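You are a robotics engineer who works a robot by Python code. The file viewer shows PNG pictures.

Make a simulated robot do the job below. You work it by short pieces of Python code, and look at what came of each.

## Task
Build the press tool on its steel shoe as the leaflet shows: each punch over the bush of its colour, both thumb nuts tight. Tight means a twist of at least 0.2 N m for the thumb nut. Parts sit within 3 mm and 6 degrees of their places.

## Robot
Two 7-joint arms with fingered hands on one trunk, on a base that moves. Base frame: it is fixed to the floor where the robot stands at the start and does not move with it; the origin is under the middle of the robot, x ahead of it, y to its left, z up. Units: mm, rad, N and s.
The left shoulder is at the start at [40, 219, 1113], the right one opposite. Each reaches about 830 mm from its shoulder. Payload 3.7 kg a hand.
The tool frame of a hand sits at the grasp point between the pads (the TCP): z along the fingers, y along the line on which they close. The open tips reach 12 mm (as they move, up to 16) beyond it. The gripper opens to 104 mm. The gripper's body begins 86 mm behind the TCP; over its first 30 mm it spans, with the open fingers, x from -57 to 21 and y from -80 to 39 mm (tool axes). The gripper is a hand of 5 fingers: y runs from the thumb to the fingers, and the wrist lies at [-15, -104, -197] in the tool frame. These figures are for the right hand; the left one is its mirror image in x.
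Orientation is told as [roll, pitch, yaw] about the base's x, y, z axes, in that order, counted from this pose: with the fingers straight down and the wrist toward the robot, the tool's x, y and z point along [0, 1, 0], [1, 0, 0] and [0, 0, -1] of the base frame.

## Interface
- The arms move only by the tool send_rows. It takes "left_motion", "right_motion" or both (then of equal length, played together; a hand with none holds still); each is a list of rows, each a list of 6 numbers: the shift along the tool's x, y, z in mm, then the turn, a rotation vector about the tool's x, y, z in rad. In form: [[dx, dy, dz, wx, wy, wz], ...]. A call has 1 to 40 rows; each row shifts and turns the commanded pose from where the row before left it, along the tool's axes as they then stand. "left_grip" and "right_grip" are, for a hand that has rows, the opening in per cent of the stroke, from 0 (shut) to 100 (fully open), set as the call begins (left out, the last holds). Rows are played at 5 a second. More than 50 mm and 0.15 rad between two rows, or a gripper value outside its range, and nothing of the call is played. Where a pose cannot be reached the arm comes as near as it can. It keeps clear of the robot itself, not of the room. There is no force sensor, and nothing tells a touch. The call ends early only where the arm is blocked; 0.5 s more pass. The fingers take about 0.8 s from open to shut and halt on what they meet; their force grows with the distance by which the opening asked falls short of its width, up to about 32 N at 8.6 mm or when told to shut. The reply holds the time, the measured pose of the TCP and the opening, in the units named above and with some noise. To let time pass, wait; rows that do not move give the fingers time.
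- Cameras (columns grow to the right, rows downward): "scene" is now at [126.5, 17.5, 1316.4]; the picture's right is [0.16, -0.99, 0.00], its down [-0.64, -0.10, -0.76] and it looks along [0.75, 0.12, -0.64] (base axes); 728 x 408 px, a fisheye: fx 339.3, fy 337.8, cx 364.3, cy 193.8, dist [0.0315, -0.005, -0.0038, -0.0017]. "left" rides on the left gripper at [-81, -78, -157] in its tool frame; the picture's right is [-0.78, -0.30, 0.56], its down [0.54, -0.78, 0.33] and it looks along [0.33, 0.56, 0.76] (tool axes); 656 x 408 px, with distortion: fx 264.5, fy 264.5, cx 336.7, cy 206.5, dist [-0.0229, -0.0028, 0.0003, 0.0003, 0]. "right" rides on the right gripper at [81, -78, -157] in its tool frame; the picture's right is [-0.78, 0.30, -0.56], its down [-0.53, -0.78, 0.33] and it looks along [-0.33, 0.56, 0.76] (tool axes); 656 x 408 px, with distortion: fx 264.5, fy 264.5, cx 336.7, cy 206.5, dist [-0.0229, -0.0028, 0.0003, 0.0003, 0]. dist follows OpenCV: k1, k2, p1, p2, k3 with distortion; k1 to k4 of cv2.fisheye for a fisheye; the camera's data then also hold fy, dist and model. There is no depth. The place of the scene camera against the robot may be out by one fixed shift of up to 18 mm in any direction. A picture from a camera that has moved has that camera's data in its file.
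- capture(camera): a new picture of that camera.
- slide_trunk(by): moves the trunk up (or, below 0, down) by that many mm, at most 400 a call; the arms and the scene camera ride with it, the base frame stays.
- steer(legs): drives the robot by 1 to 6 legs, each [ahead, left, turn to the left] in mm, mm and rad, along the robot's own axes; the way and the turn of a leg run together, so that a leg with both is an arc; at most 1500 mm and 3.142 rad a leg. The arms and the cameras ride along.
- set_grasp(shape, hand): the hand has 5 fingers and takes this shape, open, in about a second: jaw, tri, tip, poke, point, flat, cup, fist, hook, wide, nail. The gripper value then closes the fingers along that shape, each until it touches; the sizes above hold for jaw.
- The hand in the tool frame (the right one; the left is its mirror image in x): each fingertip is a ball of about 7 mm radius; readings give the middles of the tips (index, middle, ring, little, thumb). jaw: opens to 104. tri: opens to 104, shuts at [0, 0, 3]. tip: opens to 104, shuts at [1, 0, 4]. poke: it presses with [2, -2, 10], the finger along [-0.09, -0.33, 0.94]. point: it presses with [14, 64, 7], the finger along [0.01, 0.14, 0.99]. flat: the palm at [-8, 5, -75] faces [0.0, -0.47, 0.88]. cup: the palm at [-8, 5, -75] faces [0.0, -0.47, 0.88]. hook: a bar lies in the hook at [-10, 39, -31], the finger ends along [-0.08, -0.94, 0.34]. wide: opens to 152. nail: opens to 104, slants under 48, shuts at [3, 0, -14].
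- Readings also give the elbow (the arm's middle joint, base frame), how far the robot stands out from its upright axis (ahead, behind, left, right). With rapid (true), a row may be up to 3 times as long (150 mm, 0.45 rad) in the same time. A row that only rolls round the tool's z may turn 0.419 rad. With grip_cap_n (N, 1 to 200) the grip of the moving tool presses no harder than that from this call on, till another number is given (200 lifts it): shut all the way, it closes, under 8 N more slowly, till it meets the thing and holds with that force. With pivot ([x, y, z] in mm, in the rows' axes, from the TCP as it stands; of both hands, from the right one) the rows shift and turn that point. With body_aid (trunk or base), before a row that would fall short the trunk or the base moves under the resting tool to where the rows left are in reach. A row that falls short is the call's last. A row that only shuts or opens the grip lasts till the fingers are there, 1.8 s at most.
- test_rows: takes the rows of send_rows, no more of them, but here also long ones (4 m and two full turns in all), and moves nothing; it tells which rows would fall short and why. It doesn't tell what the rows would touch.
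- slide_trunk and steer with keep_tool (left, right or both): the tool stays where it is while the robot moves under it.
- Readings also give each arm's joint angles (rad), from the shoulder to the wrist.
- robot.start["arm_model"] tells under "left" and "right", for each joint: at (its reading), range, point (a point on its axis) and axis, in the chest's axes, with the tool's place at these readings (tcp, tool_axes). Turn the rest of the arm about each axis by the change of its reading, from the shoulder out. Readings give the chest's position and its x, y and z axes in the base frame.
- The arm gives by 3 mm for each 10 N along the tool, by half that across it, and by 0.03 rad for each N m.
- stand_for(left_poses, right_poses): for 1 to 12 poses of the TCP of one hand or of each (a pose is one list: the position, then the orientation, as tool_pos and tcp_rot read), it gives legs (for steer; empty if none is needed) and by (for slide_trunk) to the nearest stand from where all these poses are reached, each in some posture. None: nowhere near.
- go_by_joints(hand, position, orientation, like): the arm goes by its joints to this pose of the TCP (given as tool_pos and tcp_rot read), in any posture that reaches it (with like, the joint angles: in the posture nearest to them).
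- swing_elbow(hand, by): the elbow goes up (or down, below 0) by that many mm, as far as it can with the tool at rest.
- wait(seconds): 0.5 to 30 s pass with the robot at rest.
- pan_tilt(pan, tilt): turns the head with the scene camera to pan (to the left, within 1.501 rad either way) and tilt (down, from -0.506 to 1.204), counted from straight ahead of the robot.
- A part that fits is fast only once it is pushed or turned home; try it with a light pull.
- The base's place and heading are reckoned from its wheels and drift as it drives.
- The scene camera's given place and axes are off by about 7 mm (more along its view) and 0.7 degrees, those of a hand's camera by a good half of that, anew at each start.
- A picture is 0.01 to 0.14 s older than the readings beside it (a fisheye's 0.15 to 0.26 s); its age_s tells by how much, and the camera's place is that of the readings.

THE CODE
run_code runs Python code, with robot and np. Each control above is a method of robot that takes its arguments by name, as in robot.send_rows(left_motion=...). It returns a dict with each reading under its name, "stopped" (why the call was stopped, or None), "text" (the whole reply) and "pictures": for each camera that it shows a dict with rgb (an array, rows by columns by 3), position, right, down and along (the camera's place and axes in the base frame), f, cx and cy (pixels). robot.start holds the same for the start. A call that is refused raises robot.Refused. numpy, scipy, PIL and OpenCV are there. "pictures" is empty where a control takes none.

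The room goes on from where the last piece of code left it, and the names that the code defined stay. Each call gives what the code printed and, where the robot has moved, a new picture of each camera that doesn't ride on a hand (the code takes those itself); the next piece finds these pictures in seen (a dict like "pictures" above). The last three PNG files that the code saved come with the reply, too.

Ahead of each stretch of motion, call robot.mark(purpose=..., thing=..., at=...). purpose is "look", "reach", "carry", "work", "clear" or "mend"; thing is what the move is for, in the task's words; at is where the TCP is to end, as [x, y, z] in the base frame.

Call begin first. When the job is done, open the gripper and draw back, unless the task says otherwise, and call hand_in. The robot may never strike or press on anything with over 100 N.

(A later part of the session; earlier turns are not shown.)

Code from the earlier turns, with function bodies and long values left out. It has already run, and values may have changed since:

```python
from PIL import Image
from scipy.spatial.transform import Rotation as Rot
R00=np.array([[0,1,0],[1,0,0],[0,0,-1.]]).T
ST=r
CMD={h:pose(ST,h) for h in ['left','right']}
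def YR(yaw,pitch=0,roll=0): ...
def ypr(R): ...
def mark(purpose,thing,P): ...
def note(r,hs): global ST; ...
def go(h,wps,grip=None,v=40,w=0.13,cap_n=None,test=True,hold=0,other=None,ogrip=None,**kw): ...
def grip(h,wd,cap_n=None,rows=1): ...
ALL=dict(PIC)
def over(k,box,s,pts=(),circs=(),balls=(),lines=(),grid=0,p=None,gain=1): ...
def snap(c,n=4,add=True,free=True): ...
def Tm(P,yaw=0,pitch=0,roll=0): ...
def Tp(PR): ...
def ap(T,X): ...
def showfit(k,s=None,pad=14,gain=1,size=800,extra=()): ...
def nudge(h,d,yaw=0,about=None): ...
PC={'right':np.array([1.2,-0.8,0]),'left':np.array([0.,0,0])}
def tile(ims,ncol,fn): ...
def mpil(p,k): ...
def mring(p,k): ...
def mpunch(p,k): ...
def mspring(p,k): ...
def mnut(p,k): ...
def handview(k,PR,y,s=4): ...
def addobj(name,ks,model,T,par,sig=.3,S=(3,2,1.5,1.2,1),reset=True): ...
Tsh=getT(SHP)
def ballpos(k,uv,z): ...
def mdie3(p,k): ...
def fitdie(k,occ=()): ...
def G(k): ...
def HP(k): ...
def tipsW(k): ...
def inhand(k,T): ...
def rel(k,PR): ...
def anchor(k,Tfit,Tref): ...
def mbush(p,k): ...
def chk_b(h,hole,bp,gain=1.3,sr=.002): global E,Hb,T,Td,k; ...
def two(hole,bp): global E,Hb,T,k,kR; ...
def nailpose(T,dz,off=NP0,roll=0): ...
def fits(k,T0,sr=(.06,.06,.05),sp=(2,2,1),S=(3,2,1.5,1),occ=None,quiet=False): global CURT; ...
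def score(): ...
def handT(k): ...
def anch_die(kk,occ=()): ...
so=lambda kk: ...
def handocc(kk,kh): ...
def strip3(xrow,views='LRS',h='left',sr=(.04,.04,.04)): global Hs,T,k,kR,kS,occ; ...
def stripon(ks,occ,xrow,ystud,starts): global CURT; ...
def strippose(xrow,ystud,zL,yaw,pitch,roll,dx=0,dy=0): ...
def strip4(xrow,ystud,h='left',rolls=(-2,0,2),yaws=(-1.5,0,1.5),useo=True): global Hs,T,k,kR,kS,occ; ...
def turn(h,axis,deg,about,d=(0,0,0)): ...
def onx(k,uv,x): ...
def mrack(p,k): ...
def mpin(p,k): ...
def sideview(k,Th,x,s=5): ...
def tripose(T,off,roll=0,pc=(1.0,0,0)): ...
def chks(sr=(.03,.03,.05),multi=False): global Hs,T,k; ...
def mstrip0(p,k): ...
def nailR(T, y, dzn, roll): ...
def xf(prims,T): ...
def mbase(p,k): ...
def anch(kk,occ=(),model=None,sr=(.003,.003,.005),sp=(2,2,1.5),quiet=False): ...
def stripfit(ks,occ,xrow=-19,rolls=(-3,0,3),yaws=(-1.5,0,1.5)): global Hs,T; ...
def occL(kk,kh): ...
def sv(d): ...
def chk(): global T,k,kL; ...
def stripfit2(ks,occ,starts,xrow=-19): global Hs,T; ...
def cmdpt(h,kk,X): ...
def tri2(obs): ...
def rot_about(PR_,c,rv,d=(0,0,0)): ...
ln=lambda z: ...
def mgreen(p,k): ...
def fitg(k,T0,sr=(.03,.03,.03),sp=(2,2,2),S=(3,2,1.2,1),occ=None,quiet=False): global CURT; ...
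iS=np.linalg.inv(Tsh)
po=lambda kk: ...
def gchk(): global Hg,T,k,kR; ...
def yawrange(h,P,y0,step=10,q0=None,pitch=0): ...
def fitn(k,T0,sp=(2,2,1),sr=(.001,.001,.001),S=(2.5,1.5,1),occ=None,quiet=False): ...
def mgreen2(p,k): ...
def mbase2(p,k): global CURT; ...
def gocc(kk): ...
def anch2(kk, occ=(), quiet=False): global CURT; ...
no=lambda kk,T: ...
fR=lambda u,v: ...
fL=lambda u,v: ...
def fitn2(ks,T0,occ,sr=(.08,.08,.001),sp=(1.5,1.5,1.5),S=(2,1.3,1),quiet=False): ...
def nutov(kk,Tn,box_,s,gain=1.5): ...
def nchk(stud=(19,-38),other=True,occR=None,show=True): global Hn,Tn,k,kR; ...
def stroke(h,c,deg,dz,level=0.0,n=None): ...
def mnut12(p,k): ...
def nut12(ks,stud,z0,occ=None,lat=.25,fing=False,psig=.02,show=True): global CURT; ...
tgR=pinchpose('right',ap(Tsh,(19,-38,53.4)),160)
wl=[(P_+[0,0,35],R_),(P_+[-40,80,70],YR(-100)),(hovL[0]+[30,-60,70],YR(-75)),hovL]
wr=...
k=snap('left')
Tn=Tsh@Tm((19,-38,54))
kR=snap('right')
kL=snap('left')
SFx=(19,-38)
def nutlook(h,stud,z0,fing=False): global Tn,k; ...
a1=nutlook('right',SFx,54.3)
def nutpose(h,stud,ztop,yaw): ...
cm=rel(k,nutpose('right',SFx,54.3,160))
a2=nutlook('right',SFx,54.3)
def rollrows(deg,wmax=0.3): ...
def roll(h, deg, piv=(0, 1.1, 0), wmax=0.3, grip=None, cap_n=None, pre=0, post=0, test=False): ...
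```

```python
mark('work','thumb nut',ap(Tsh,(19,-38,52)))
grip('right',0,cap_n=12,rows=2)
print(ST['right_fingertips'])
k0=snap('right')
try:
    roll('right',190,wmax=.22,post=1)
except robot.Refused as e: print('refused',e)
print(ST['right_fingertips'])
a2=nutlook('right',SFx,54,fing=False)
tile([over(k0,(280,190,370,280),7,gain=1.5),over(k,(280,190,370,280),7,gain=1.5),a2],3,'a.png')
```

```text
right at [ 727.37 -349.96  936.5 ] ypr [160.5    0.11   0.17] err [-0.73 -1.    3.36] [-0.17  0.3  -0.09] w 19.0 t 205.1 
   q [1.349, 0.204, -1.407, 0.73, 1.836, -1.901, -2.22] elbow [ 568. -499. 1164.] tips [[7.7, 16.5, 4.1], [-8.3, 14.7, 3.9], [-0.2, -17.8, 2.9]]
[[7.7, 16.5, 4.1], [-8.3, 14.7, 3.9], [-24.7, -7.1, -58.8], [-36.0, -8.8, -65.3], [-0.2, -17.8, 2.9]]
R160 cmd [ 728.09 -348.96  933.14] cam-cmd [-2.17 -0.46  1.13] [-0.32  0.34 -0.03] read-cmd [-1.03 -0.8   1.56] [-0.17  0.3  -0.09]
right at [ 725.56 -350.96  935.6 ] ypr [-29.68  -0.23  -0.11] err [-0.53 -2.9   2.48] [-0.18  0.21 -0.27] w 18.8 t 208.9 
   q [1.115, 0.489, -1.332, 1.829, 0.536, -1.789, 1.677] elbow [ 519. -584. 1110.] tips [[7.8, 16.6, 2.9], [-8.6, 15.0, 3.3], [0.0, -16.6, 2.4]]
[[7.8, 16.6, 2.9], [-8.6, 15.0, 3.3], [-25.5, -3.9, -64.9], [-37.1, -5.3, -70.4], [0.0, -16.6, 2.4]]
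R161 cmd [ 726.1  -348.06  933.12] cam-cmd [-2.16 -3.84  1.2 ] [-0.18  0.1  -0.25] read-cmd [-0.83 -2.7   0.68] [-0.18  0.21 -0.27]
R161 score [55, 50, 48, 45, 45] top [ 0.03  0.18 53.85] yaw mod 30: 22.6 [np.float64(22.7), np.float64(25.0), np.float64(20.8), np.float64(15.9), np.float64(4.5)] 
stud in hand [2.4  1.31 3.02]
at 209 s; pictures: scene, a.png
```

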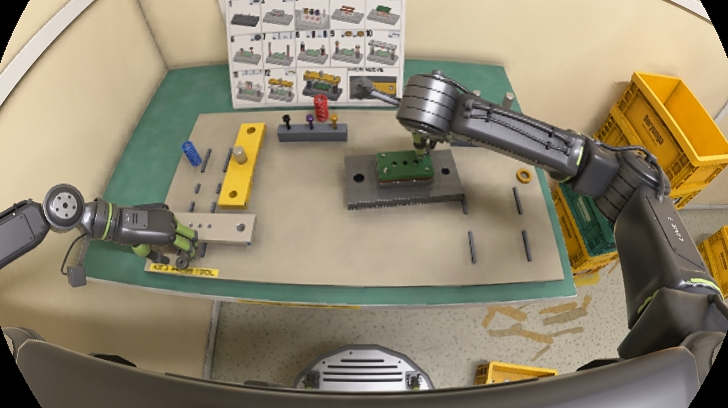

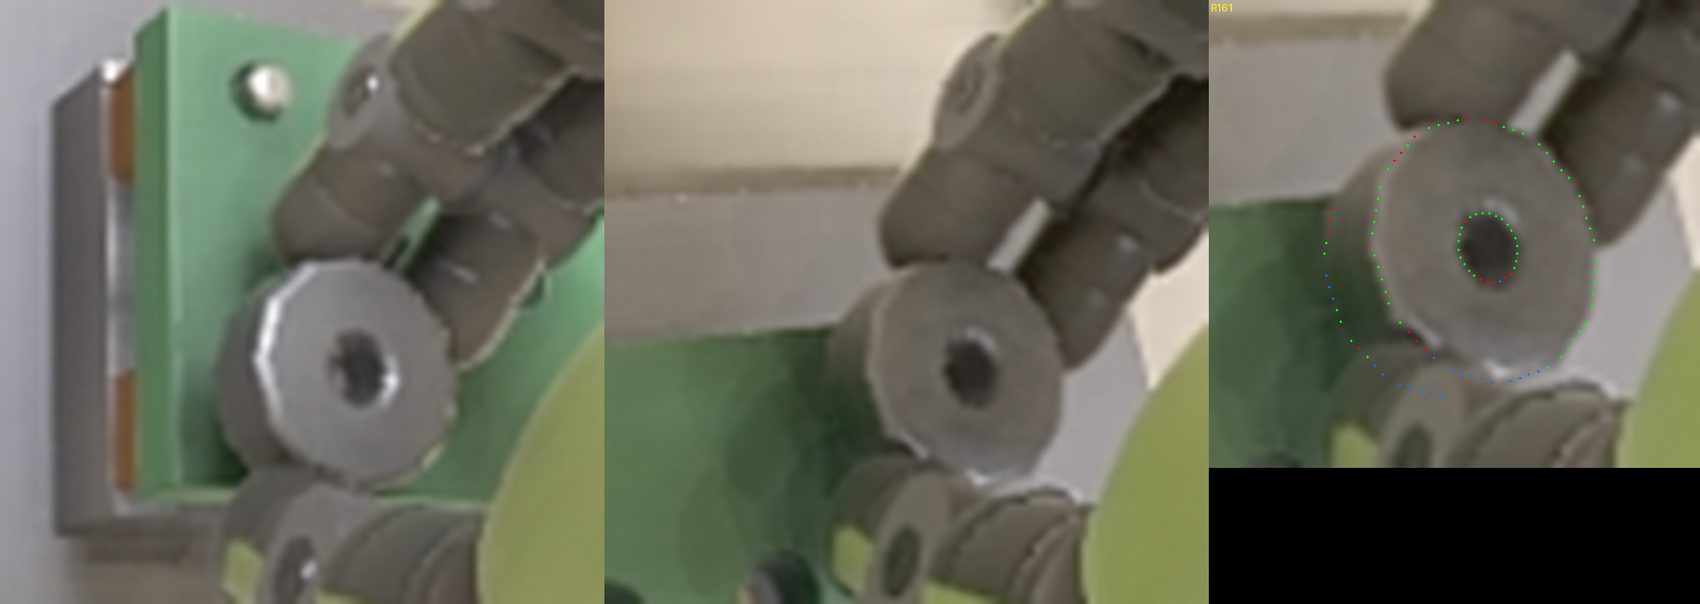

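```python
def cyc(h,stud,z0,deg,piv_back,piv,dz=0,cap=12,wmax=.24):
    roll(h,-deg,piv=piv_back,wmax=.36,grip=37,pre=1)
    if dz: go(h,[nudge(h,(0,0,dz))],grip=0,cap_n=cap,test=False,hold=2); roll(h,deg,piv=piv,wmax=wmax)
    else: roll(h,deg,piv=piv,wmax=wmax,grip=0,cap_n=cap,pre=2)
    return nutlook(h,stud,z0)
roll('right',-190,piv=(0,1.1,0),wmax=.36,grip=37,pre=1)
a1=nutlook('right',SFx,53.8)
roll('right',190,piv=(0,.3,0),wmax=.24,grip=0,cap_n=12,pre=2)
a2=nutlook('right',SFx,53.3)
tile([a1,a2],3,'a.png')
```

```text
right at [ 726.87 -349.33  938.1 ] ypr [160.27   0.    -0.11] err [-1.22 -0.36  4.96] [ 0.14  0.32 -0.32] w 38.0 t 212.5 
   q [1.37, 0.216, -1.478, 0.744, 1.906, -1.868, -2.222] elbow [ 565. -503. 1172.] tips [[7.5, 24.7, 3.7], [-9.0, 26.2, 4.2], [-0.4, -27.6, 3.0]]
R162 cmd [ 728.09 -348.96  933.14] cam-cmd [-3.91 -0.78  2.14] [-0.02  0.32 -0.52] read-cmd [-1.52 -0.16  3.16] [ 0.14  0.32 -0.32]
R162 score [64, 63, 63, 61, 59] top [ 0.06 -0.08 54.21] yaw mod 30: 25.5 [np.float64(25.9), np.float64(24.8), np.float64(23.9), np.float64(0.0), np.float64(19.4)] 
stud in hand [0.63 2.12 2.7 ]
right at [ 725.72 -349.51  937.6 ] ypr [-29.62  -0.46   0.23] err [-1.83 -0.79  4.47] [ 0.   -0.16 -0.21] w 18.0 t 217.1 
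   q [1.218, 0.508, -1.457, 1.829, 0.618, -1.73, 1.761] elbow [ 528. -590. 1134.] tips [[9.5, 15.4, 4.9], [-9.5, 15.1, 3.7], [0.6, -17.0, 2.7]]
R163 cmd [ 727.55 -348.72  933.13] cam-cmd [-2.91 -2.64  2.26] [ 0.11 -0.15 -0.2 ] read-cmd [-2.13 -0.59  2.67] [ 0.   -0.16 -0.21]
R163 score [50, 46, 45, 43, 43] top [ 0.02  0.12 53.38] yaw mod 30: 23.1 [np.float64(23.1), np.float64(25.8), np.float64(22.5), np.float64(12.9), np.float64(3.3)] 
stud in hand [1.73 0.92 1.51]
at 217 s; pictures: scene, a.png
```

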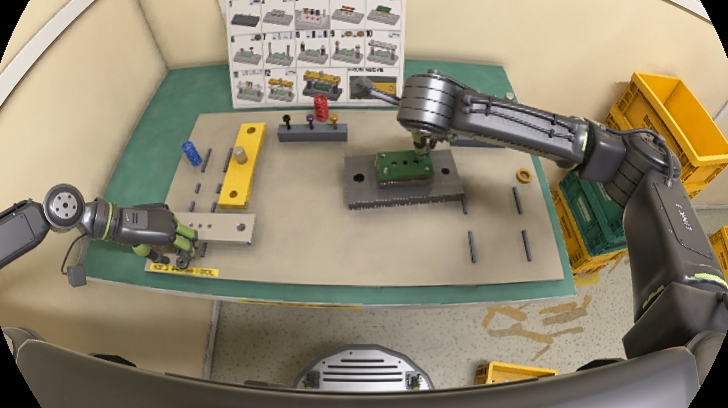

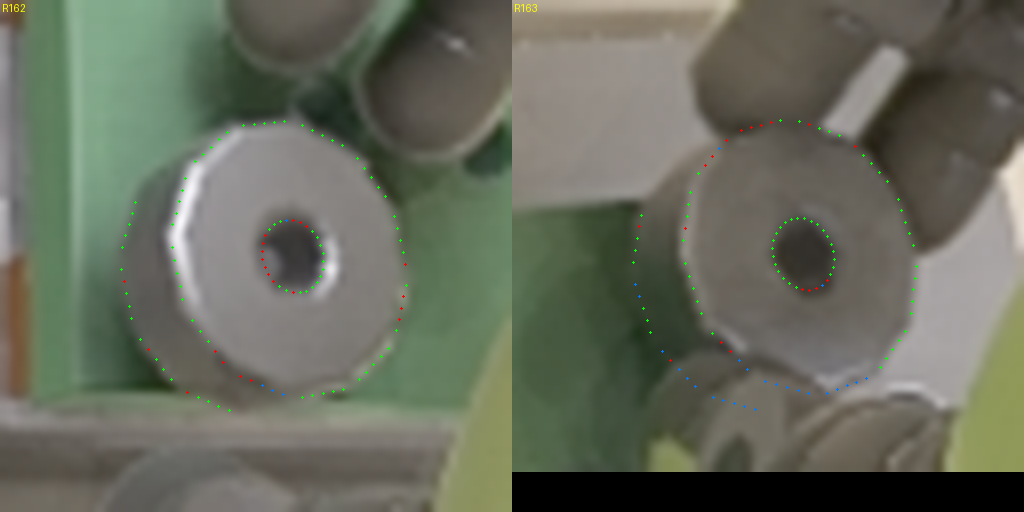

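```python
def back(h,deg,piv,dz=0):
    roll(h,-deg,piv=piv,wmax=.36,grip=37,pre=1)
def fwd(h,deg,piv,dz=0,cap=12,wmax=.24):
    rows=[[0,0,float(-dz),0,0,0],[0]*6,[0]*6] if dz else [[0]*6]*2
    rows=rows+rollrows(deg,wmax)
    r=robot.send_rows(**{h+'_motion':rows,h+'_grip':0.0},grip_cap_n=cap,pivot=[float(x) for x in piv])
    P_,R_=CMD[h]; P_=P_+R_@np.array([0,0,-dz]); c=P_+R_@np.array(piv,float); R2=R_@Rot.from_euler('z',deg,degrees=True).as_matrix()
    CMD[h]=(c-R2@np.array(piv,float),R2); note(r,[h]); return r
pv=(0,.3,0); ims=[]
for dz in (-2.0,-0.5):
    back('right',190,pv); ims.append(nutlook('right',SFx,53.5))
    fwd('right',190,pv,dz); ims.append(nutlook('right',SFx,53))
tile(ims,4,'a.png')
```

```text
right at [ 728.2 -350.3  937.5] ypr [160.55   0.06  -0.06] err [ 0.11 -1.33  4.36] [ 0.06  0.28 -0.03] w 37.9 t 221.0 
   q [1.414, 0.213, -1.597, 0.737, 2.007, -1.833, -2.246] elbow [ 568. -503. 1183.] tips [[8.6, 25.5, 4.6], [-9.0, 25.9, 4.4], [0.8, -27.4, 2.9]]
R164 cmd [ 728.09 -348.96  933.14] cam-cmd [-2.62 -1.54  1.65] [-0.03  0.33 -0.16] read-cmd [-0.19 -1.13  2.56] [ 0.06  0.28 -0.03]
R164 score [68, 65, 65, 65, 57] top [-0.07 -0.15 53.61] yaw mod 30: 2.6 [np.float64(3.3), np.float64(25.4), np.float64(23.3), np.float64(27.3), np.float64(13.3)] 
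stud in hand [0.7  1.34 2.56]
right at [ 725.6 -351.4  935.7] ypr [-29.68  -0.23   0.23] err [-1.96 -2.68  4.57] [ 0.12  0.04 -0.27] w 18.8 t 225.0 
   q [1.347, 0.51, -1.628, 1.827, 0.714, -1.648, 1.866] elbow [ 537. -589. 1170.] tips [[7.4, 16.5, 4.2], [-9.2, 14.5, 4.8], [-1.4, -17.1, 2.0]]
R165 cmd [ 727.56 -348.72  931.13] cam-cmd [-2.   -2.83  2.37] [ 0.14 -0.07 -0.28] read-cmd [-2.26 -2.48  2.77] [ 0.12  0.04 -0.27]
R165 score [48, 46, 44, 42, 40] top [-0.05  0.15 53.08] yaw mod 30: 27.4 [np.float64(27.1), np.float64(28.5), np.float64(2.0), np.float64(9.1), np.float64(23.5)] 
stud in hand [1.9  0.84 3.26]
right at [ 726.19 -351.    935.9 ] ypr [160.44  -0.17  -0.11] err [-1.91 -2.03  4.76] [ 0.19  0.48 -0.15] w 39.0 t 228.7 
   q [1.436, 0.213, -1.667, 0.738, 2.07, -1.806, -2.255] elbow [ 566. -498. 1184.] tips [[7.8, 26.4, 3.5], [-8.0, 26.8, 3.8], [-0.4, -26.9, 2.1]]
R166 cmd [ 728.1  -348.96  931.14] cam-cmd [-2.36 -2.37  2.73] [ 0.12  0.35 -0.27] read-cmd [-2.21 -1.83  2.96] [ 0.19  0.48 -0.15]
R166 score [72, 71, 71, 69, 56] top [ 0.17 -0.07 53.28] yaw mod 30: 27.3 [np.float64(27.1), np.float64(27.9), np.float64(29.7), np.float64(26.1), np.float64(9.9)] 
stud in hand [0.46 1.98 3.34]
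right at [ 726.82 -351.57  935.1 ] ypr [-29.1   -0.4    0.11] err [-0.74 -2.86  4.47] [-0.07 -0.05  0.31] w 19.4 t 233.7 
   q [1.414, 0.508, -1.7, 1.831, 0.757, -1.609, 1.899] elbow [ 541. -592. 1181.] tips [[10.0, 14.6, 3.0], [-9.3, 13.6, 4.0], [-0.5, -16.0, 2.1]]
R167 cmd [ 727.56 -348.72  930.63] cam-cmd [-2.26 -2.62  2.81] [ 0.04 -0.15  0.02] read-cmd [-1.04 -2.66  2.67] [-0.07 -0.05  0.31]
R167 score [54, 53, 50, 50, 43] top [ 0.2   0.11 52.32] yaw mod 30: 24.3 [np.float64(24.2), np.float64(26.0), np.float64(23.1), np.float64(29.0), np.float64(12.2)] 
stud in hand [1.29 0.77 3.12]
at 234 s; pictures: scene, a.png
```

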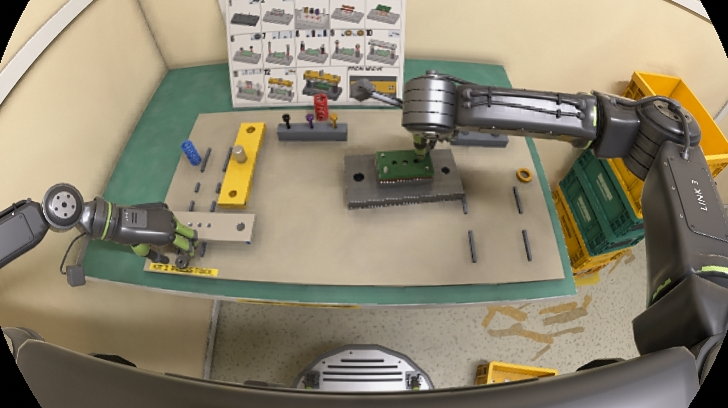

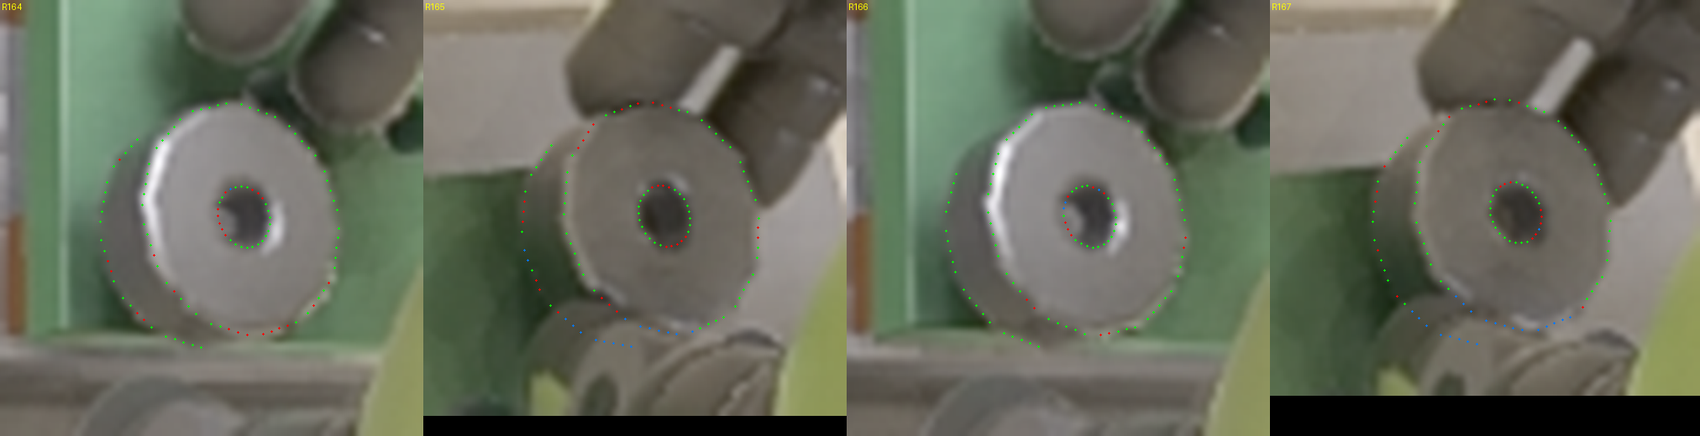

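```python
ims=[]
for dz in (-0.5,-0.4):
    back('right',190,pv); ims.append(nutlook('right',SFx,52.7))
    fwd('right',190,pv,dz); ims.append(nutlook('right',SFx,52))
tile(ims,4,'a.png')
```

```text
right at [ 727.7  -349.66  935.6 ] ypr [160.67   0.23   0.  ] err [-0.41 -0.7   4.96] [-0.05  0.14  0.08] w 35.2 t 237.3 
   q [1.438, 0.213, -1.674, 0.74, 2.072, -1.803, -2.258] elbow [ 572. -504. 1187.] tips [[8.7, 25.6, 4.0], [-9.1, 25.8, 5.0], [0.2, -27.3, 3.8]]
R168 cmd [ 728.11 -348.96  930.64] cam-cmd [-3.27 -1.27  3.09] [ 0.    0.2  -0.08] read-cmd [-0.71 -0.5   3.16] [-0.05  0.14  0.08]
R168 score [68, 65, 65, 63, 54] top [ 0.19 -0.14 52.74] yaw mod 30: 29.0 [np.float64(29.6), np.float64(26.8), np.float64(28.1), np.float64(25.4), np.float64(11.5)] 
stud in hand [0.57 2.2  3.62]
right at [ 726.42 -350.44  934.  ] ypr [-29.39  -0.57  -0.  ] err [-1.15 -1.72  3.87] [-0.25 -0.14  0.02] w 15.5 t 242.0 
   q [1.408, 0.501, -1.703, 1.824, 0.75, -1.611, 1.904] elbow [ 542. -589. 1187.] tips [[10.5, 14.7, 4.8], [-8.5, 14.3, 3.7], [-0.4, -17.4, 3.1]]
R169 cmd [ 727.57 -348.72  930.13] cam-cmd [-1.84 -2.73  1.7 ] [-0.19 -0.29 -0.07] read-cmd [-1.45 -1.52  2.07] [-0.25 -0.14  0.02]
R169 score [53, 53, 48, 44, 40] top [ 0.11  0.28 51.96] yaw mod 30: 27.5 [np.float64(27.8), np.float64(25.8), np.float64(2.0), np.float64(20.7), np.float64(11.7)] 
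stud in hand [1.43 0.26 3.18]
right at [ 726.88 -351.7   934.3 ] ypr [160.44   0.06  -0.17] err [-1.23 -2.74  4.16] [ 0.17  0.24 -0.15] w 38.5 t 246.0 
   q [1.422, 0.211, -1.642, 0.735, 2.042, -1.812, -2.255] elbow [ 570. -501. 1186.] tips [[9.0, 26.2, 4.2], [-8.8, 25.9, 3.7], [0.2, -27.5, 3.1]]
R170 cmd [ 728.11 -348.97  930.14] cam-cmd [-2.09 -1.13  3.11] [ 0.05  0.25 -0.1 ] read-cmd [-1.53 -2.54  2.36] [ 0.17  0.24 -0.15]
R170 score [68, 67, 65, 62, 58] top [ 0.18 -0.07 51.95] yaw mod 30: 28.8 [np.float64(29.0), np.float64(2.3), np.float64(26.4), np.float64(21.0), np.float64(11.6)] 
stud in hand [0.82 1.1  3.33]
right at [ 726.97 -351.2   933.  ] ypr [-29.1   -0.69   0.4 ] err [-0.6  -2.48  3.27] [ 0.04 -0.44  0.31] w 18.1 t 250.6 
   q [1.396, 0.51, -1.686, 1.829, 0.74, -1.611, 1.892] elbow [ 541. -592. 1181.] tips [[9.0, 13.7, 4.1], [-9.4, 14.5, 3.7], [-0.3, -18.4, 3.4]]
R171 cmd [ 727.57 -348.72  929.73] cam-cmd [-1.73 -1.63  2.08] [ 0.09 -0.31  0.21] read-cmd [-0.9  -2.28  1.47] [ 0.04 -0.44  0.31]
R171 score [49, 45, 45, 40, 40] top [ 0.11  0.2  51.65] yaw mod 30: 26.3 [np.float64(26.0), np.float64(28.0), np.float64(0.8), np.float64(10.9), np.float64(20.1)] 
stud in hand [0.87 0.44 3.43]
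at 251 s; pictures: scene, a.png
```

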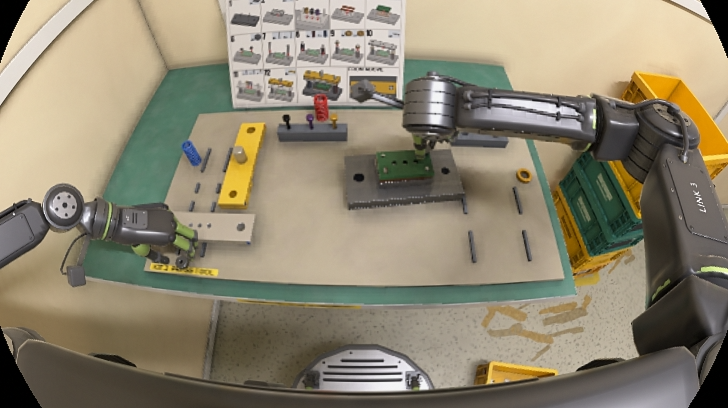

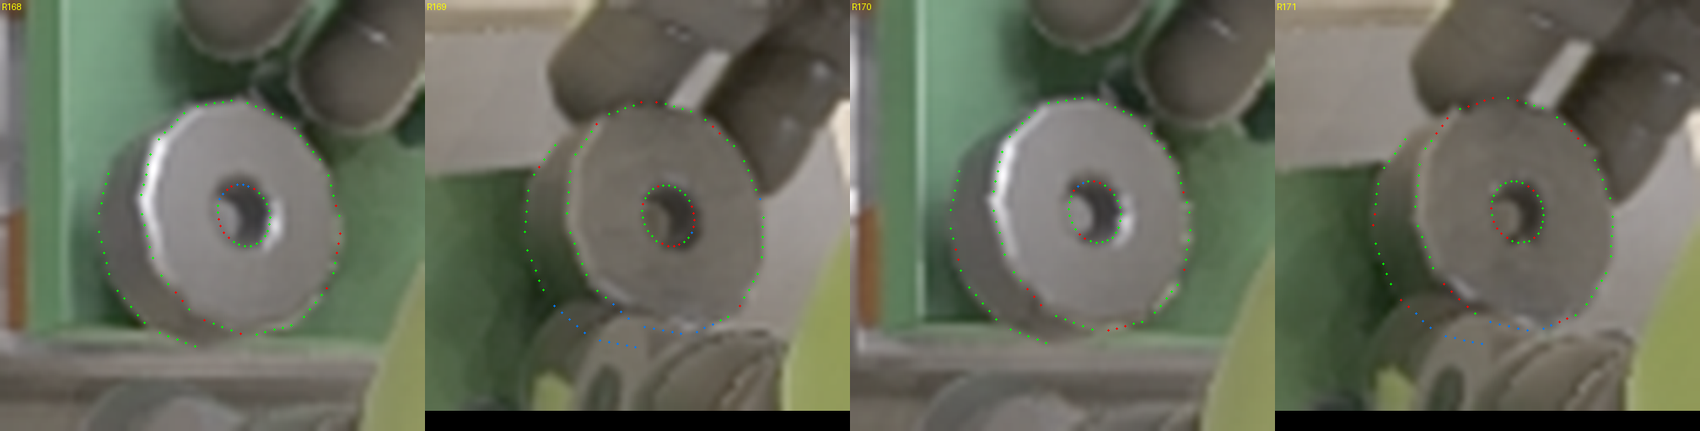

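```python
ims=[]
back('right',190,pv); ims.append(nutlook('right',SFx,51.5))
fwd('right',100,pv,-0.3); ims.append(nutlook('right',SFx,51.2))
print(ST['right_fingertips'])
tile(ims,4,'a.png')
```

```text
right at [ 726.35 -350.09  933.7 ] ypr [160.73   0.11  -0.06] err [-1.77 -1.12  3.96] [0.04 0.23 0.14] w 38.8 t 254.2 
   q [1.443, 0.213, -1.698, 0.744, 2.091, -1.792, -2.264] elbow [ 571. -500. 1187.] tips [[9.1, 24.8, 4.3], [-9.1, 26.2, 3.1], [0.4, -26.0, 2.5]]
R172 cmd [ 728.11 -348.97  929.74] cam-cmd [-3.36 -1.56  3.03] [0.05 0.26 0.03] read-cmd [-2.07 -0.92  2.16] [0.04 0.23 0.14]
R172 score [68, 67, 67, 67, 59] top [ 0.14 -0.09 51.66] yaw mod 30: 26.0 [np.float64(25.4), np.float64(26.6), np.float64(27.7), np.float64(29.1), np.float64(13.2)] 
stud in hand [-0.2   2.35  3.74]
right at [ 727.18 -350.96  934.  ] ypr [60.22 -0.4   0.11] err [-0.51 -1.83  4.57] [ 0.44  0.26 -0.37] w 18.0 t 257.7 
   q [1.587, 0.757, -1.918, 1.676, 1.689, -0.59, -0.225] elbow [ 502. -659. 1227.] tips [[8.9, 14.2, 4.1], [-8.7, 13.5, 4.4], [-0.7, -18.8, 2.5]]
R173 cmd [ 727.69 -349.13  929.43] cam-cmd [-1.23 -1.48  3.15] [ 0.34  0.29 -0.44] read-cmd [-0.81 -1.63  2.77] [ 0.44  0.26 -0.37]
R173 score [54, 53, 49, 48, 43] top [-0.06  0.16 51.08] yaw mod 30: 28.5 [np.float64(28.7), np.float64(27.1), np.float64(29.7), np.float64(24.1), np.float64(12.3)] 
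stud in hand [0.69 0.86 3.17]
[[8.9, 14.2, 4.1], [-8.7, 13.5, 4.4], [-25.6, -3.7, -66.4], [-36.8, -4.9, -70.9], [-0.7, -18.8, 2.5]]
at 258 s; pictures: scene, a.png
```

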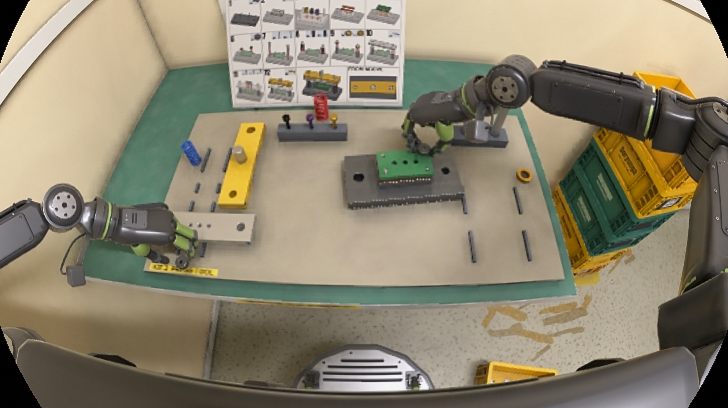

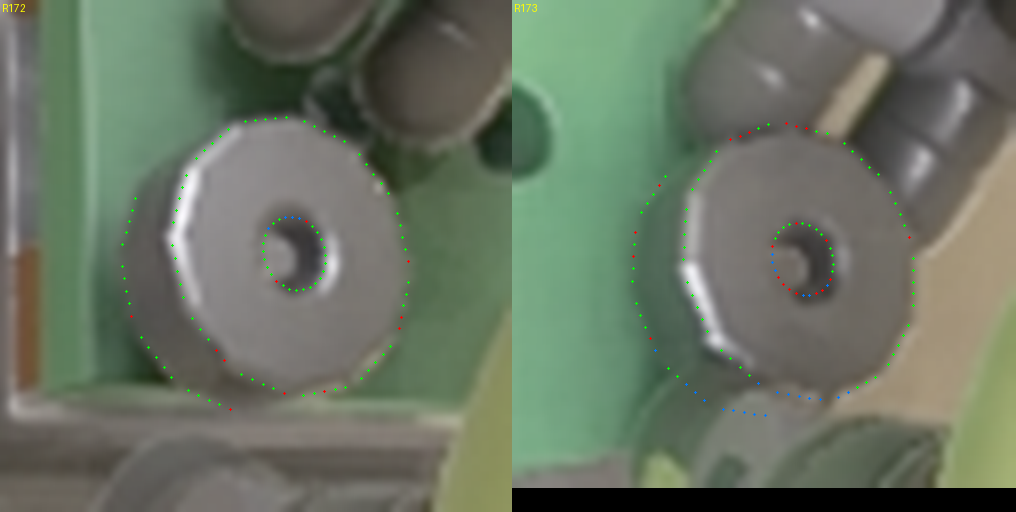

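```python
k0=k
roll('right',75,piv=pv,wmax=.2)
print(ST['right_fingertips'])
a=nutlook('right',SFx,51)
tile([over(k0,(280,190,370,280),7,gain=1.5),over(k,(280,190,370,280),7,gain=1.5),a],3,'a.png')
```

```text
right at [ 726.91 -352.15  932.6 ] ypr [-14.44  -0.52   0.06] err [-0.63 -3.36  3.17] [-0.04 -0.16 -0.03] w 17.5 t 259.7 
   q [1.51, 0.574, -1.84, 1.887, 0.75, -1.367, 1.752] elbow [ 533. -610. 1210.] tips [[9.1, 15.0, 4.9], [-9.3, 13.0, 4.4], [1.3, -18.1, 1.9]]
[[9.1, 15.0, 4.9], [-9.3, 13.0, 4.4], [-25.6, -3.7, -66.4], [-37.3, -5.2, -70.0], [1.3, -18.1, 1.9]]
R174 cmd [ 727.54 -348.79  929.43] cam-cmd [-1.43 -2.8   2.87] [-0.02 -0.18  0.03] read-cmd [-0.93 -3.16  1.37] [-0.04 -0.16 -0.03]
R174 score [47, 45, 44, 41, 38] top [-0.    0.18 51.21] yaw mod 30: 9.5 [np.float64(9.7), np.float64(8.6), np.float64(12.4), np.float64(5.6), np.float64(24.3)] 
stud in hand [0.62 1.34 2.91]
at 260 s; pictures: scene, a.png
```

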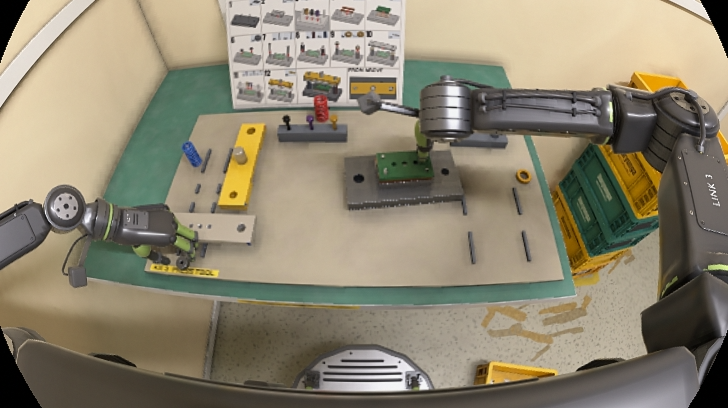

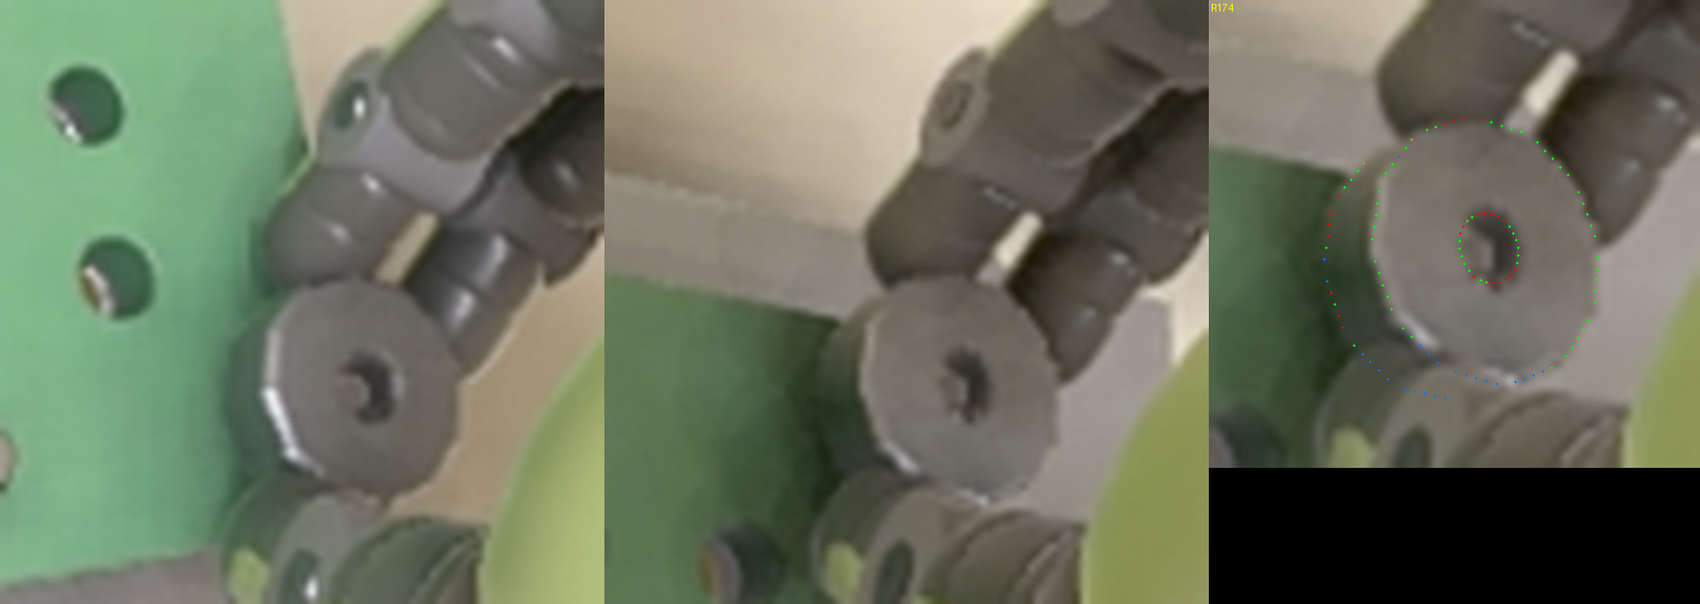

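```python
ims=[]
back('right',175,pv); ims.append(nutlook('right',SFx,51.2))
grip('right',0,cap_n=12,rows=1); print(ST['right_fingertips']); k0=snap('right')
roll('right',105,piv=pv,wmax=.22); print(ST['right_fingertips'])
a=nutlook('right',SFx,51)
tile([over(k0,(280,190,370,280),7,gain=1.5),over(k,(280,190,370,280),7,gain=1.5),a],3,'a.png')
```

```text
right at [ 725.99 -351.24  932.9 ] ypr [160.61   0.17  -0.17] err [-2.13 -2.27  3.46] [0.13 0.14 0.02] w 38.4 t 263.3 
   q [1.435, 0.216, -1.672, 0.747, 2.068, -1.799, -2.26] elbow [ 569. -500. 1183.] tips [[8.7, 25.7, 3.9], [-8.9, 26.3, 4.6], [-0.2, -26.5, 2.5]]
R175 cmd [ 728.12 -348.97  929.44] cam-cmd [-2.91 -1.44  2.24] [0.17 0.14 0.05] read-cmd [-2.43 -2.07  1.66] [0.13 0.14 0.02]
R175 score [70, 67, 65, 65, 56] top [ 0.21 -0.11 50.98] yaw mod 30: 9.6 [np.float64(9.5), np.float64(6.7), np.float64(10.4), np.float64(12.4), np.float64(21.7)] 
stud in hand [0.48 1.18 3.65]
right at [ 726.36 -350.85  933.  ] ypr [160.5    0.34  -0.06] err [-1.75 -1.88  3.56] [-0.03  0.01 -0.09] w 16.3 t 265.0 
   q [1.435, 0.213, -1.674, 0.742, 2.068, -1.798, -2.258] elbow [ 570. -502. 1188.] tips [[9.6, 15.1, 4.9], [-8.5, 14.9, 4.4], [0.8, -17.8, 3.1]]
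[[9.6, 15.1, 4.9], [-8.5, 14.9, 4.4], [-24.4, -7.0, -60.8], [-35.2, -7.3, -65.9], [0.8, -17.8, 3.1]]
R176 cmd [ 728.12 -348.97  929.44] cam-cmd [-2.08 -1.85  2.28] [-0.    0.07 -0.08] read-cmd [-2.05 -1.68  1.76] [-0.03  0.01 -0.09]
right at [ 727.61 -350.16  934.4 ] ypr [55.58 -0.17 -0.17] err [-0.06 -1.05  4.97] [ 0.07  0.12 -0.01] w 17.1 t 267.5 
   q [1.597, 0.754, -1.941, 1.703, 1.562, -0.571, -0.035] elbow [ 499. -658. 1232.] tips [[9.8, 13.3, 3.6], [-9.1, 14.6, 3.2], [-1.1, -18.6, 3.4]]
[[9.8, 13.3, 3.6], [-9.1, 14.6, 3.2], [-24.8, -4.1, -65.2], [-37.1, -5.6, -70.8], [-1.1, -18.6, 3.4]]
R177 cmd [ 727.66 -349.11  929.43] cam-cmd [-1.03  0.02  1.32] [ 0.12  0.19 -0.02] read-cmd [-0.36 -0.85  3.17] [ 0.07  0.12 -0.01]
R177 score [53, 53, 52, 49, 44] top [ 0.02 -0.03 50.58] yaw mod 30: 1.4 [np.float64(1.5), np.float64(29.4), np.float64(2.2), np.float64(5.0), np.float64(18.4)] 
stud in hand [0.53 0.92 2.9 ]
at 268 s; pictures: scene, a.png
```

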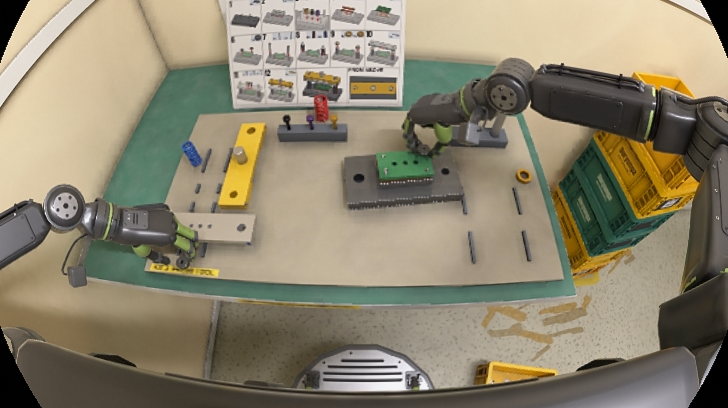

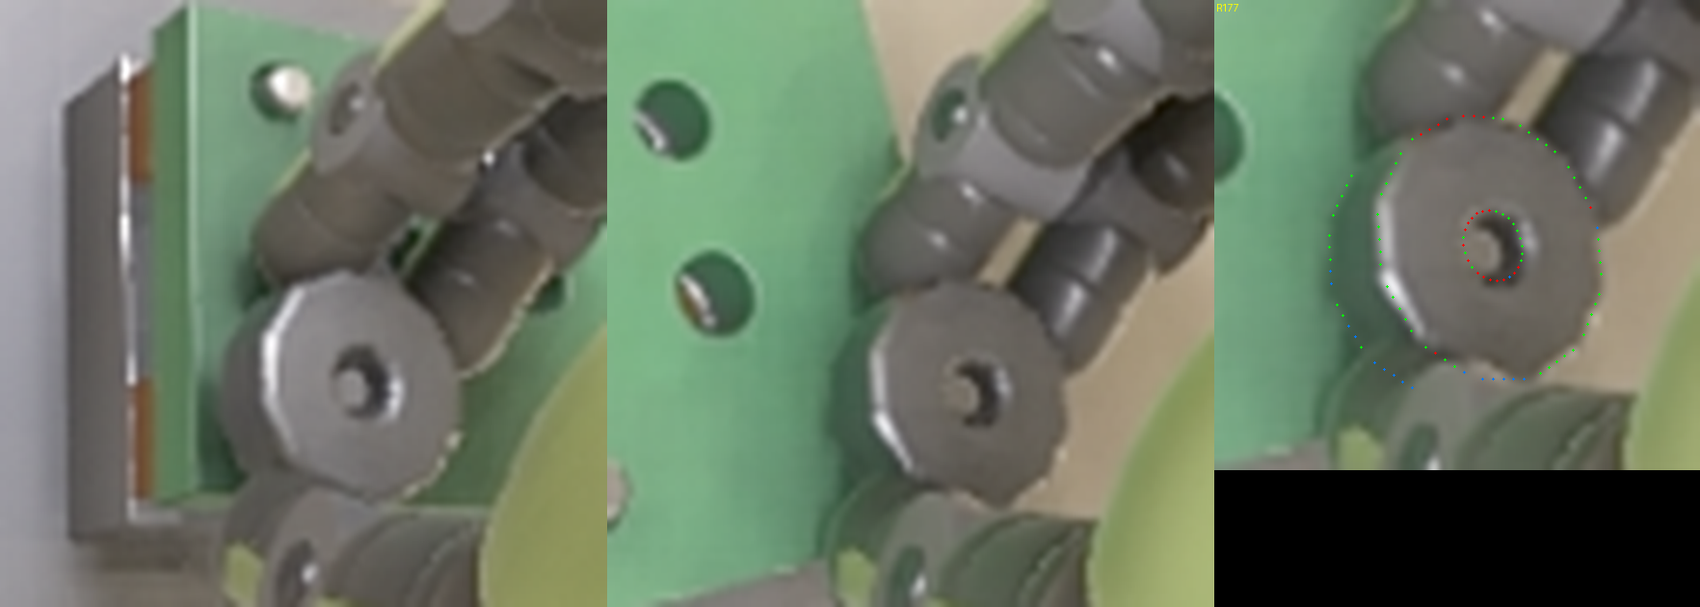

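```python
k0=k
roll('right',75,piv=pv,wmax=.2); print(ST['right_fingertips'])
a=nutlook('right',SFx,50.5)
tile([over(k0,(280,190,370,280),7,gain=1.5),over(k,(280,190,370,280),7,gain=1.5),a],3,'a.png')
```

```text
right at [ 727.46 -350.    934.9 ] ypr [-19.42  -0.23   0.11] err [-0.09 -1.23  5.47] [ 0.06  0.1  -0.01] w 15.6 t 269.6 
   q [1.508, 0.546, -1.815, 1.871, 0.78, -1.44, 1.813] elbow [ 536. -602. 1207.] tips [[9.0, 14.2, 4.7], [-8.9, 14.7, 4.2], [-1.1, -18.6, 3.4]]
[[9.0, 14.2, 4.7], [-8.9, 14.7, 4.2], [-24.8, -4.1, -65.2], [-37.1, -5.6, -70.8], [-1.1, -18.6, 3.4]]
R178 cmd [ 727.55 -348.77  929.43] cam-cmd [-1.43 -1.46  3.49] [ 0.12  0.01 -0.08] read-cmd [-0.39 -1.03  3.67] [ 0.06  0.1  -0.01]
R178 score [44, 43, 42, 42, 40] top [-0.02  0.   50.79] yaw mod 30: 17.7 [np.float64(17.5), np.float64(16.8), np.float64(21.3), np.float64(12.6), np.float64(23.2)] 
stud in hand [1.   0.03 2.04]
at 270 s; pictures: scene, a.png
```

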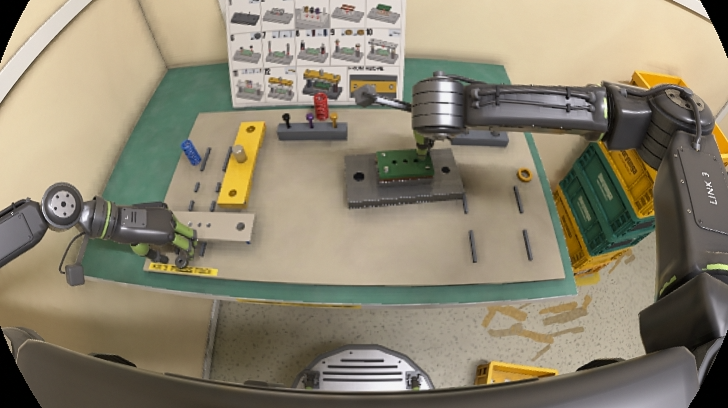

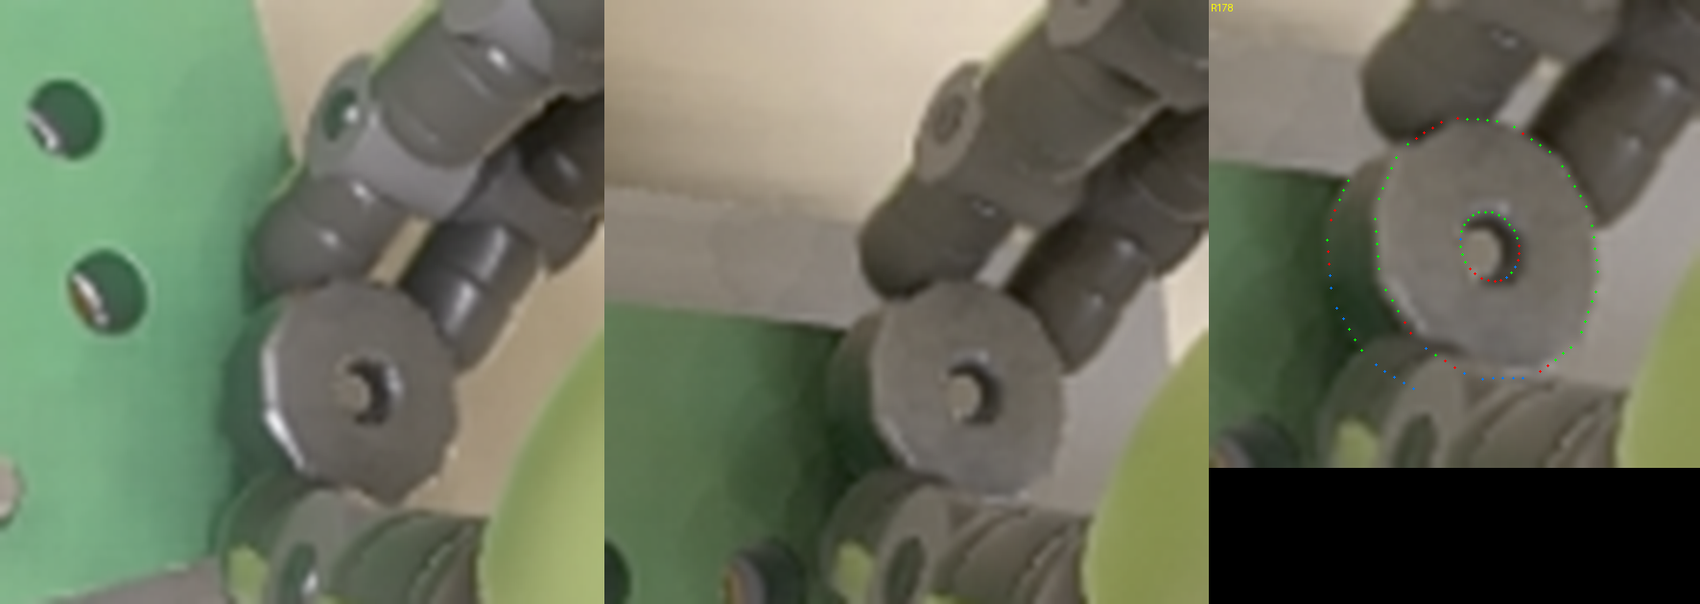

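```python
ims=[]
back('right',180,pv); ims.append(nutlook('right',SFx,50.6))
go('right',[nudge('right',(0,0,-0.8))],grip=0,cap_n=12,test=False,hold=3); print(ST['right_fingertips']); k0=snap('right')
roll('right',105,piv=pv,wmax=.22); print(ST['right_fingertips'])
a=nutlook('right',SFx,50.3)
tile([over(k0,(280,190,370,280),7,gain=1.5),over(k,(280,190,370,280),7,gain=1.5),a],3,'a.png')
```

```text
right at [ 727.8 -349.7  932.4] ypr [160.5   -0.06  -0.06] err [-0.32 -0.74  2.96] [ 0.1   0.39 -0.09] w 36.8 t 273.5 
   q [1.445, 0.204, -1.712, 0.726, 2.103, -1.791, -2.271] elbow [ 569. -497. 1192.] tips [[9.1, 25.9, 4.2], [-7.6, 26.4, 4.2], [0.3, -25.8, 2.8]]
R179 cmd [ 728.12 -348.97  929.44] cam-cmd [-2.38 -1.29  0.54] [ 0.1   0.42 -0.15] read-cmd [-0.62 -0.54  1.16] [ 0.1   0.39 -0.09]
R179 score [66, 65, 65, 64, 61] top [-0.05 -0.22 50.42] yaw mod 30: 17.9 [np.float64(17.2), np.float64(24.0), np.float64(21.6), np.float64(20.2), np.float64(7.7)] 
stud in hand [0.57 1.97 4.37]
right at [ 727.42 -349.55  931.4 ] ypr [160.55  -0.06   0.17] err [-0.69 -0.59  2.76] [-0.11  0.47 -0.03] w 11.7 t 275.3 
   q [1.443, 0.201, -1.714, 0.719, 2.1, -1.792, -2.274] elbow [ 570. -494. 1190.] tips [[9.2, 12.6, 3.9], [-9.8, 8.8, 3.6], [0.0, -14.0, 1.6]]
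[[9.2, 12.6, 3.9], [-9.8, 8.8, 3.6], [-25.1, -7.3, -63.0], [-34.9, -8.1, -68.2], [0.0, -14.0, 1.6]]
R180 cmd [ 728.12 -348.97  928.64] cam-cmd [-1.7  -1.16  2.64] [-0.35  0.42 -0.18] read-cmd [-0.99 -0.39  0.96] [-0.11  0.47 -0.03]
right at [ 730.66 -349.02  935.3 ] ypr [55.46 -0.46 -0.17] err [2.99 0.09 6.67] [ 0.31 -0.05 -0.12] w 1.8 t 277.8 
   q [1.663, 0.745, -2.009, 1.714, 1.602, -0.529, -0.031] elbow [ 503. -656. 1241.] tips [[9.7, 9.1, 3.2], [-8.4, 6.7, 4.3], [-12.0, 2.1, -2.1]]
[[9.7, 9.1, 3.2], [-8.4, 6.7, 4.3], [-25.2, -4.7, -65.7], [-37.0, -5.6, -69.9], [-12.0, 2.1, -2.1]]
R181 cmd [ 727.66 -349.11  928.63] cam-cmd [2.93 0.87 3.95] [ 0.48 -0.07 -0.08] read-cmd [2.69 0.29 4.87] [ 0.31 -0.05 -0.12]
R181 score [58, 57, 53, 53, 49] top [ 0.13 -0.28 50.27] yaw mod 30: 17.8 [np.float64(18.4), np.float64(17.4), np.float64(16.7), np.float64(21.7), np.float64(10.7)] 
stud in hand [-3.41  3.87  1.96]
at 278 s; pictures: scene, a.png
```

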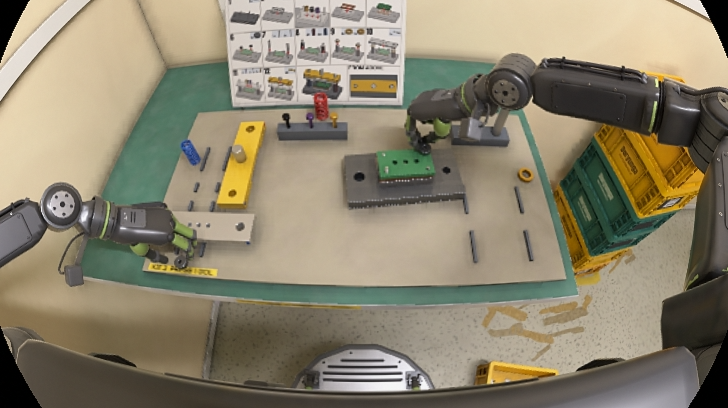

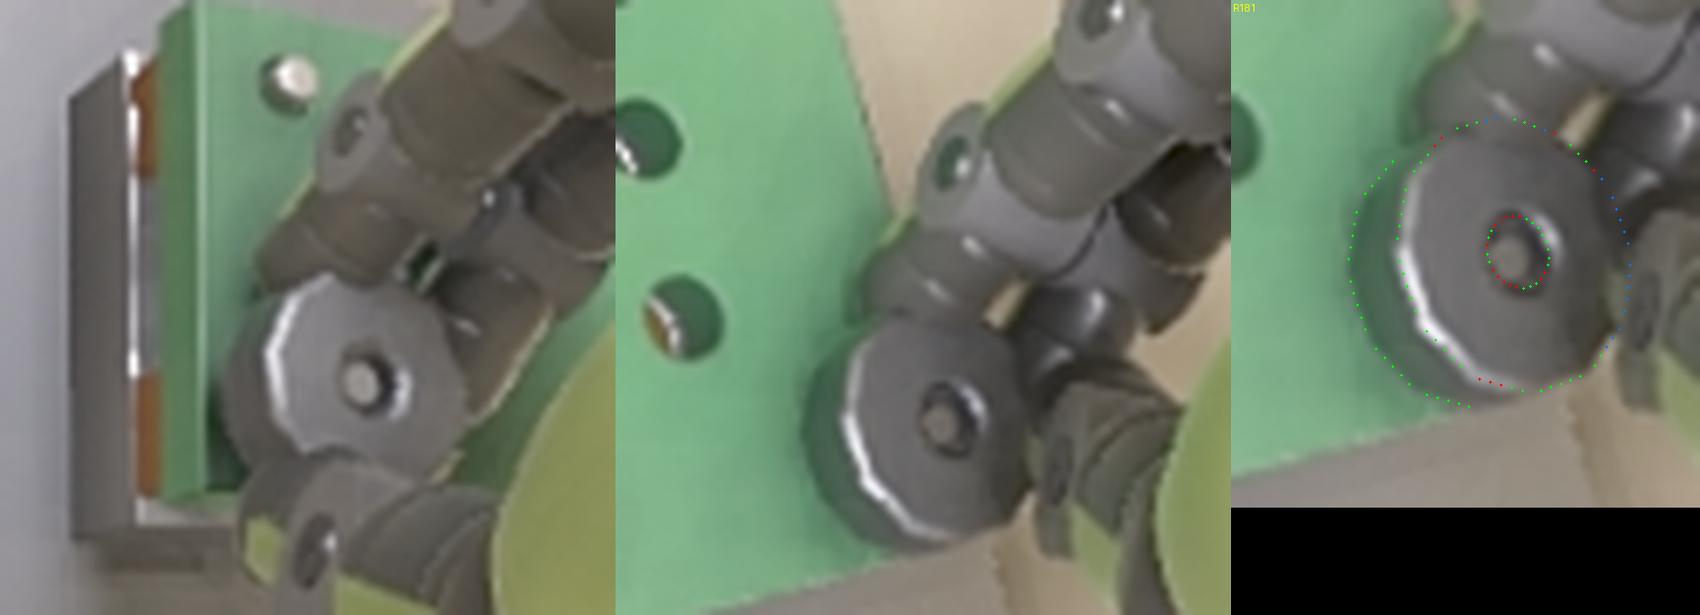

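```python
grip('right',37,rows=1); print(ST['right_fingertips'])
a=nutlook('right',SFx,50.3)
tile([over(k,(280,190,370,280),7,gain=1.5),a],3,'a.png')
```

```text
right at [ 726.59 -350.29  931.5 ] ypr [55.58 -0.11 -0.17] err [-1.08 -1.18  2.87] [ 0.03  0.15 -0.01] w 37.1 t 279.2 
   q [1.662, 0.744, -2.014, 1.716, 1.599, -0.534, -0.026] elbow [ 500. -654. 1240.] tips [[8.5, 25.0, 3.6], [-8.4, 24.8, 3.2], [-0.6, -27.6, 2.9]]
[[8.5, 25.0, 3.6], [-8.4, 24.8, 3.2], [-24.8, -6.5, -56.1], [-36.6, -8.1, -62.0], [-0.6, -27.6, 2.9]]
R182 cmd [ 727.66 -349.11  928.63] cam-cmd [-2.33 -1.71  2.82] [ 0.08  0.29 -0.08] read-cmd [-1.38 -0.98  1.07] [ 0.03  0.15 -0.01]
R182 score [66, 64, 63, 61, 57] top [ 0.03 -0.39 50.64] yaw mod 30: 18.5 [np.float64(18.6), np.float64(20.4), np.float64(15.6), np.float64(23.8), np.float64(8.6)] 
stud in hand [0.44 0.06 4.15]
at 279 s; pictures: scene, a.png
```

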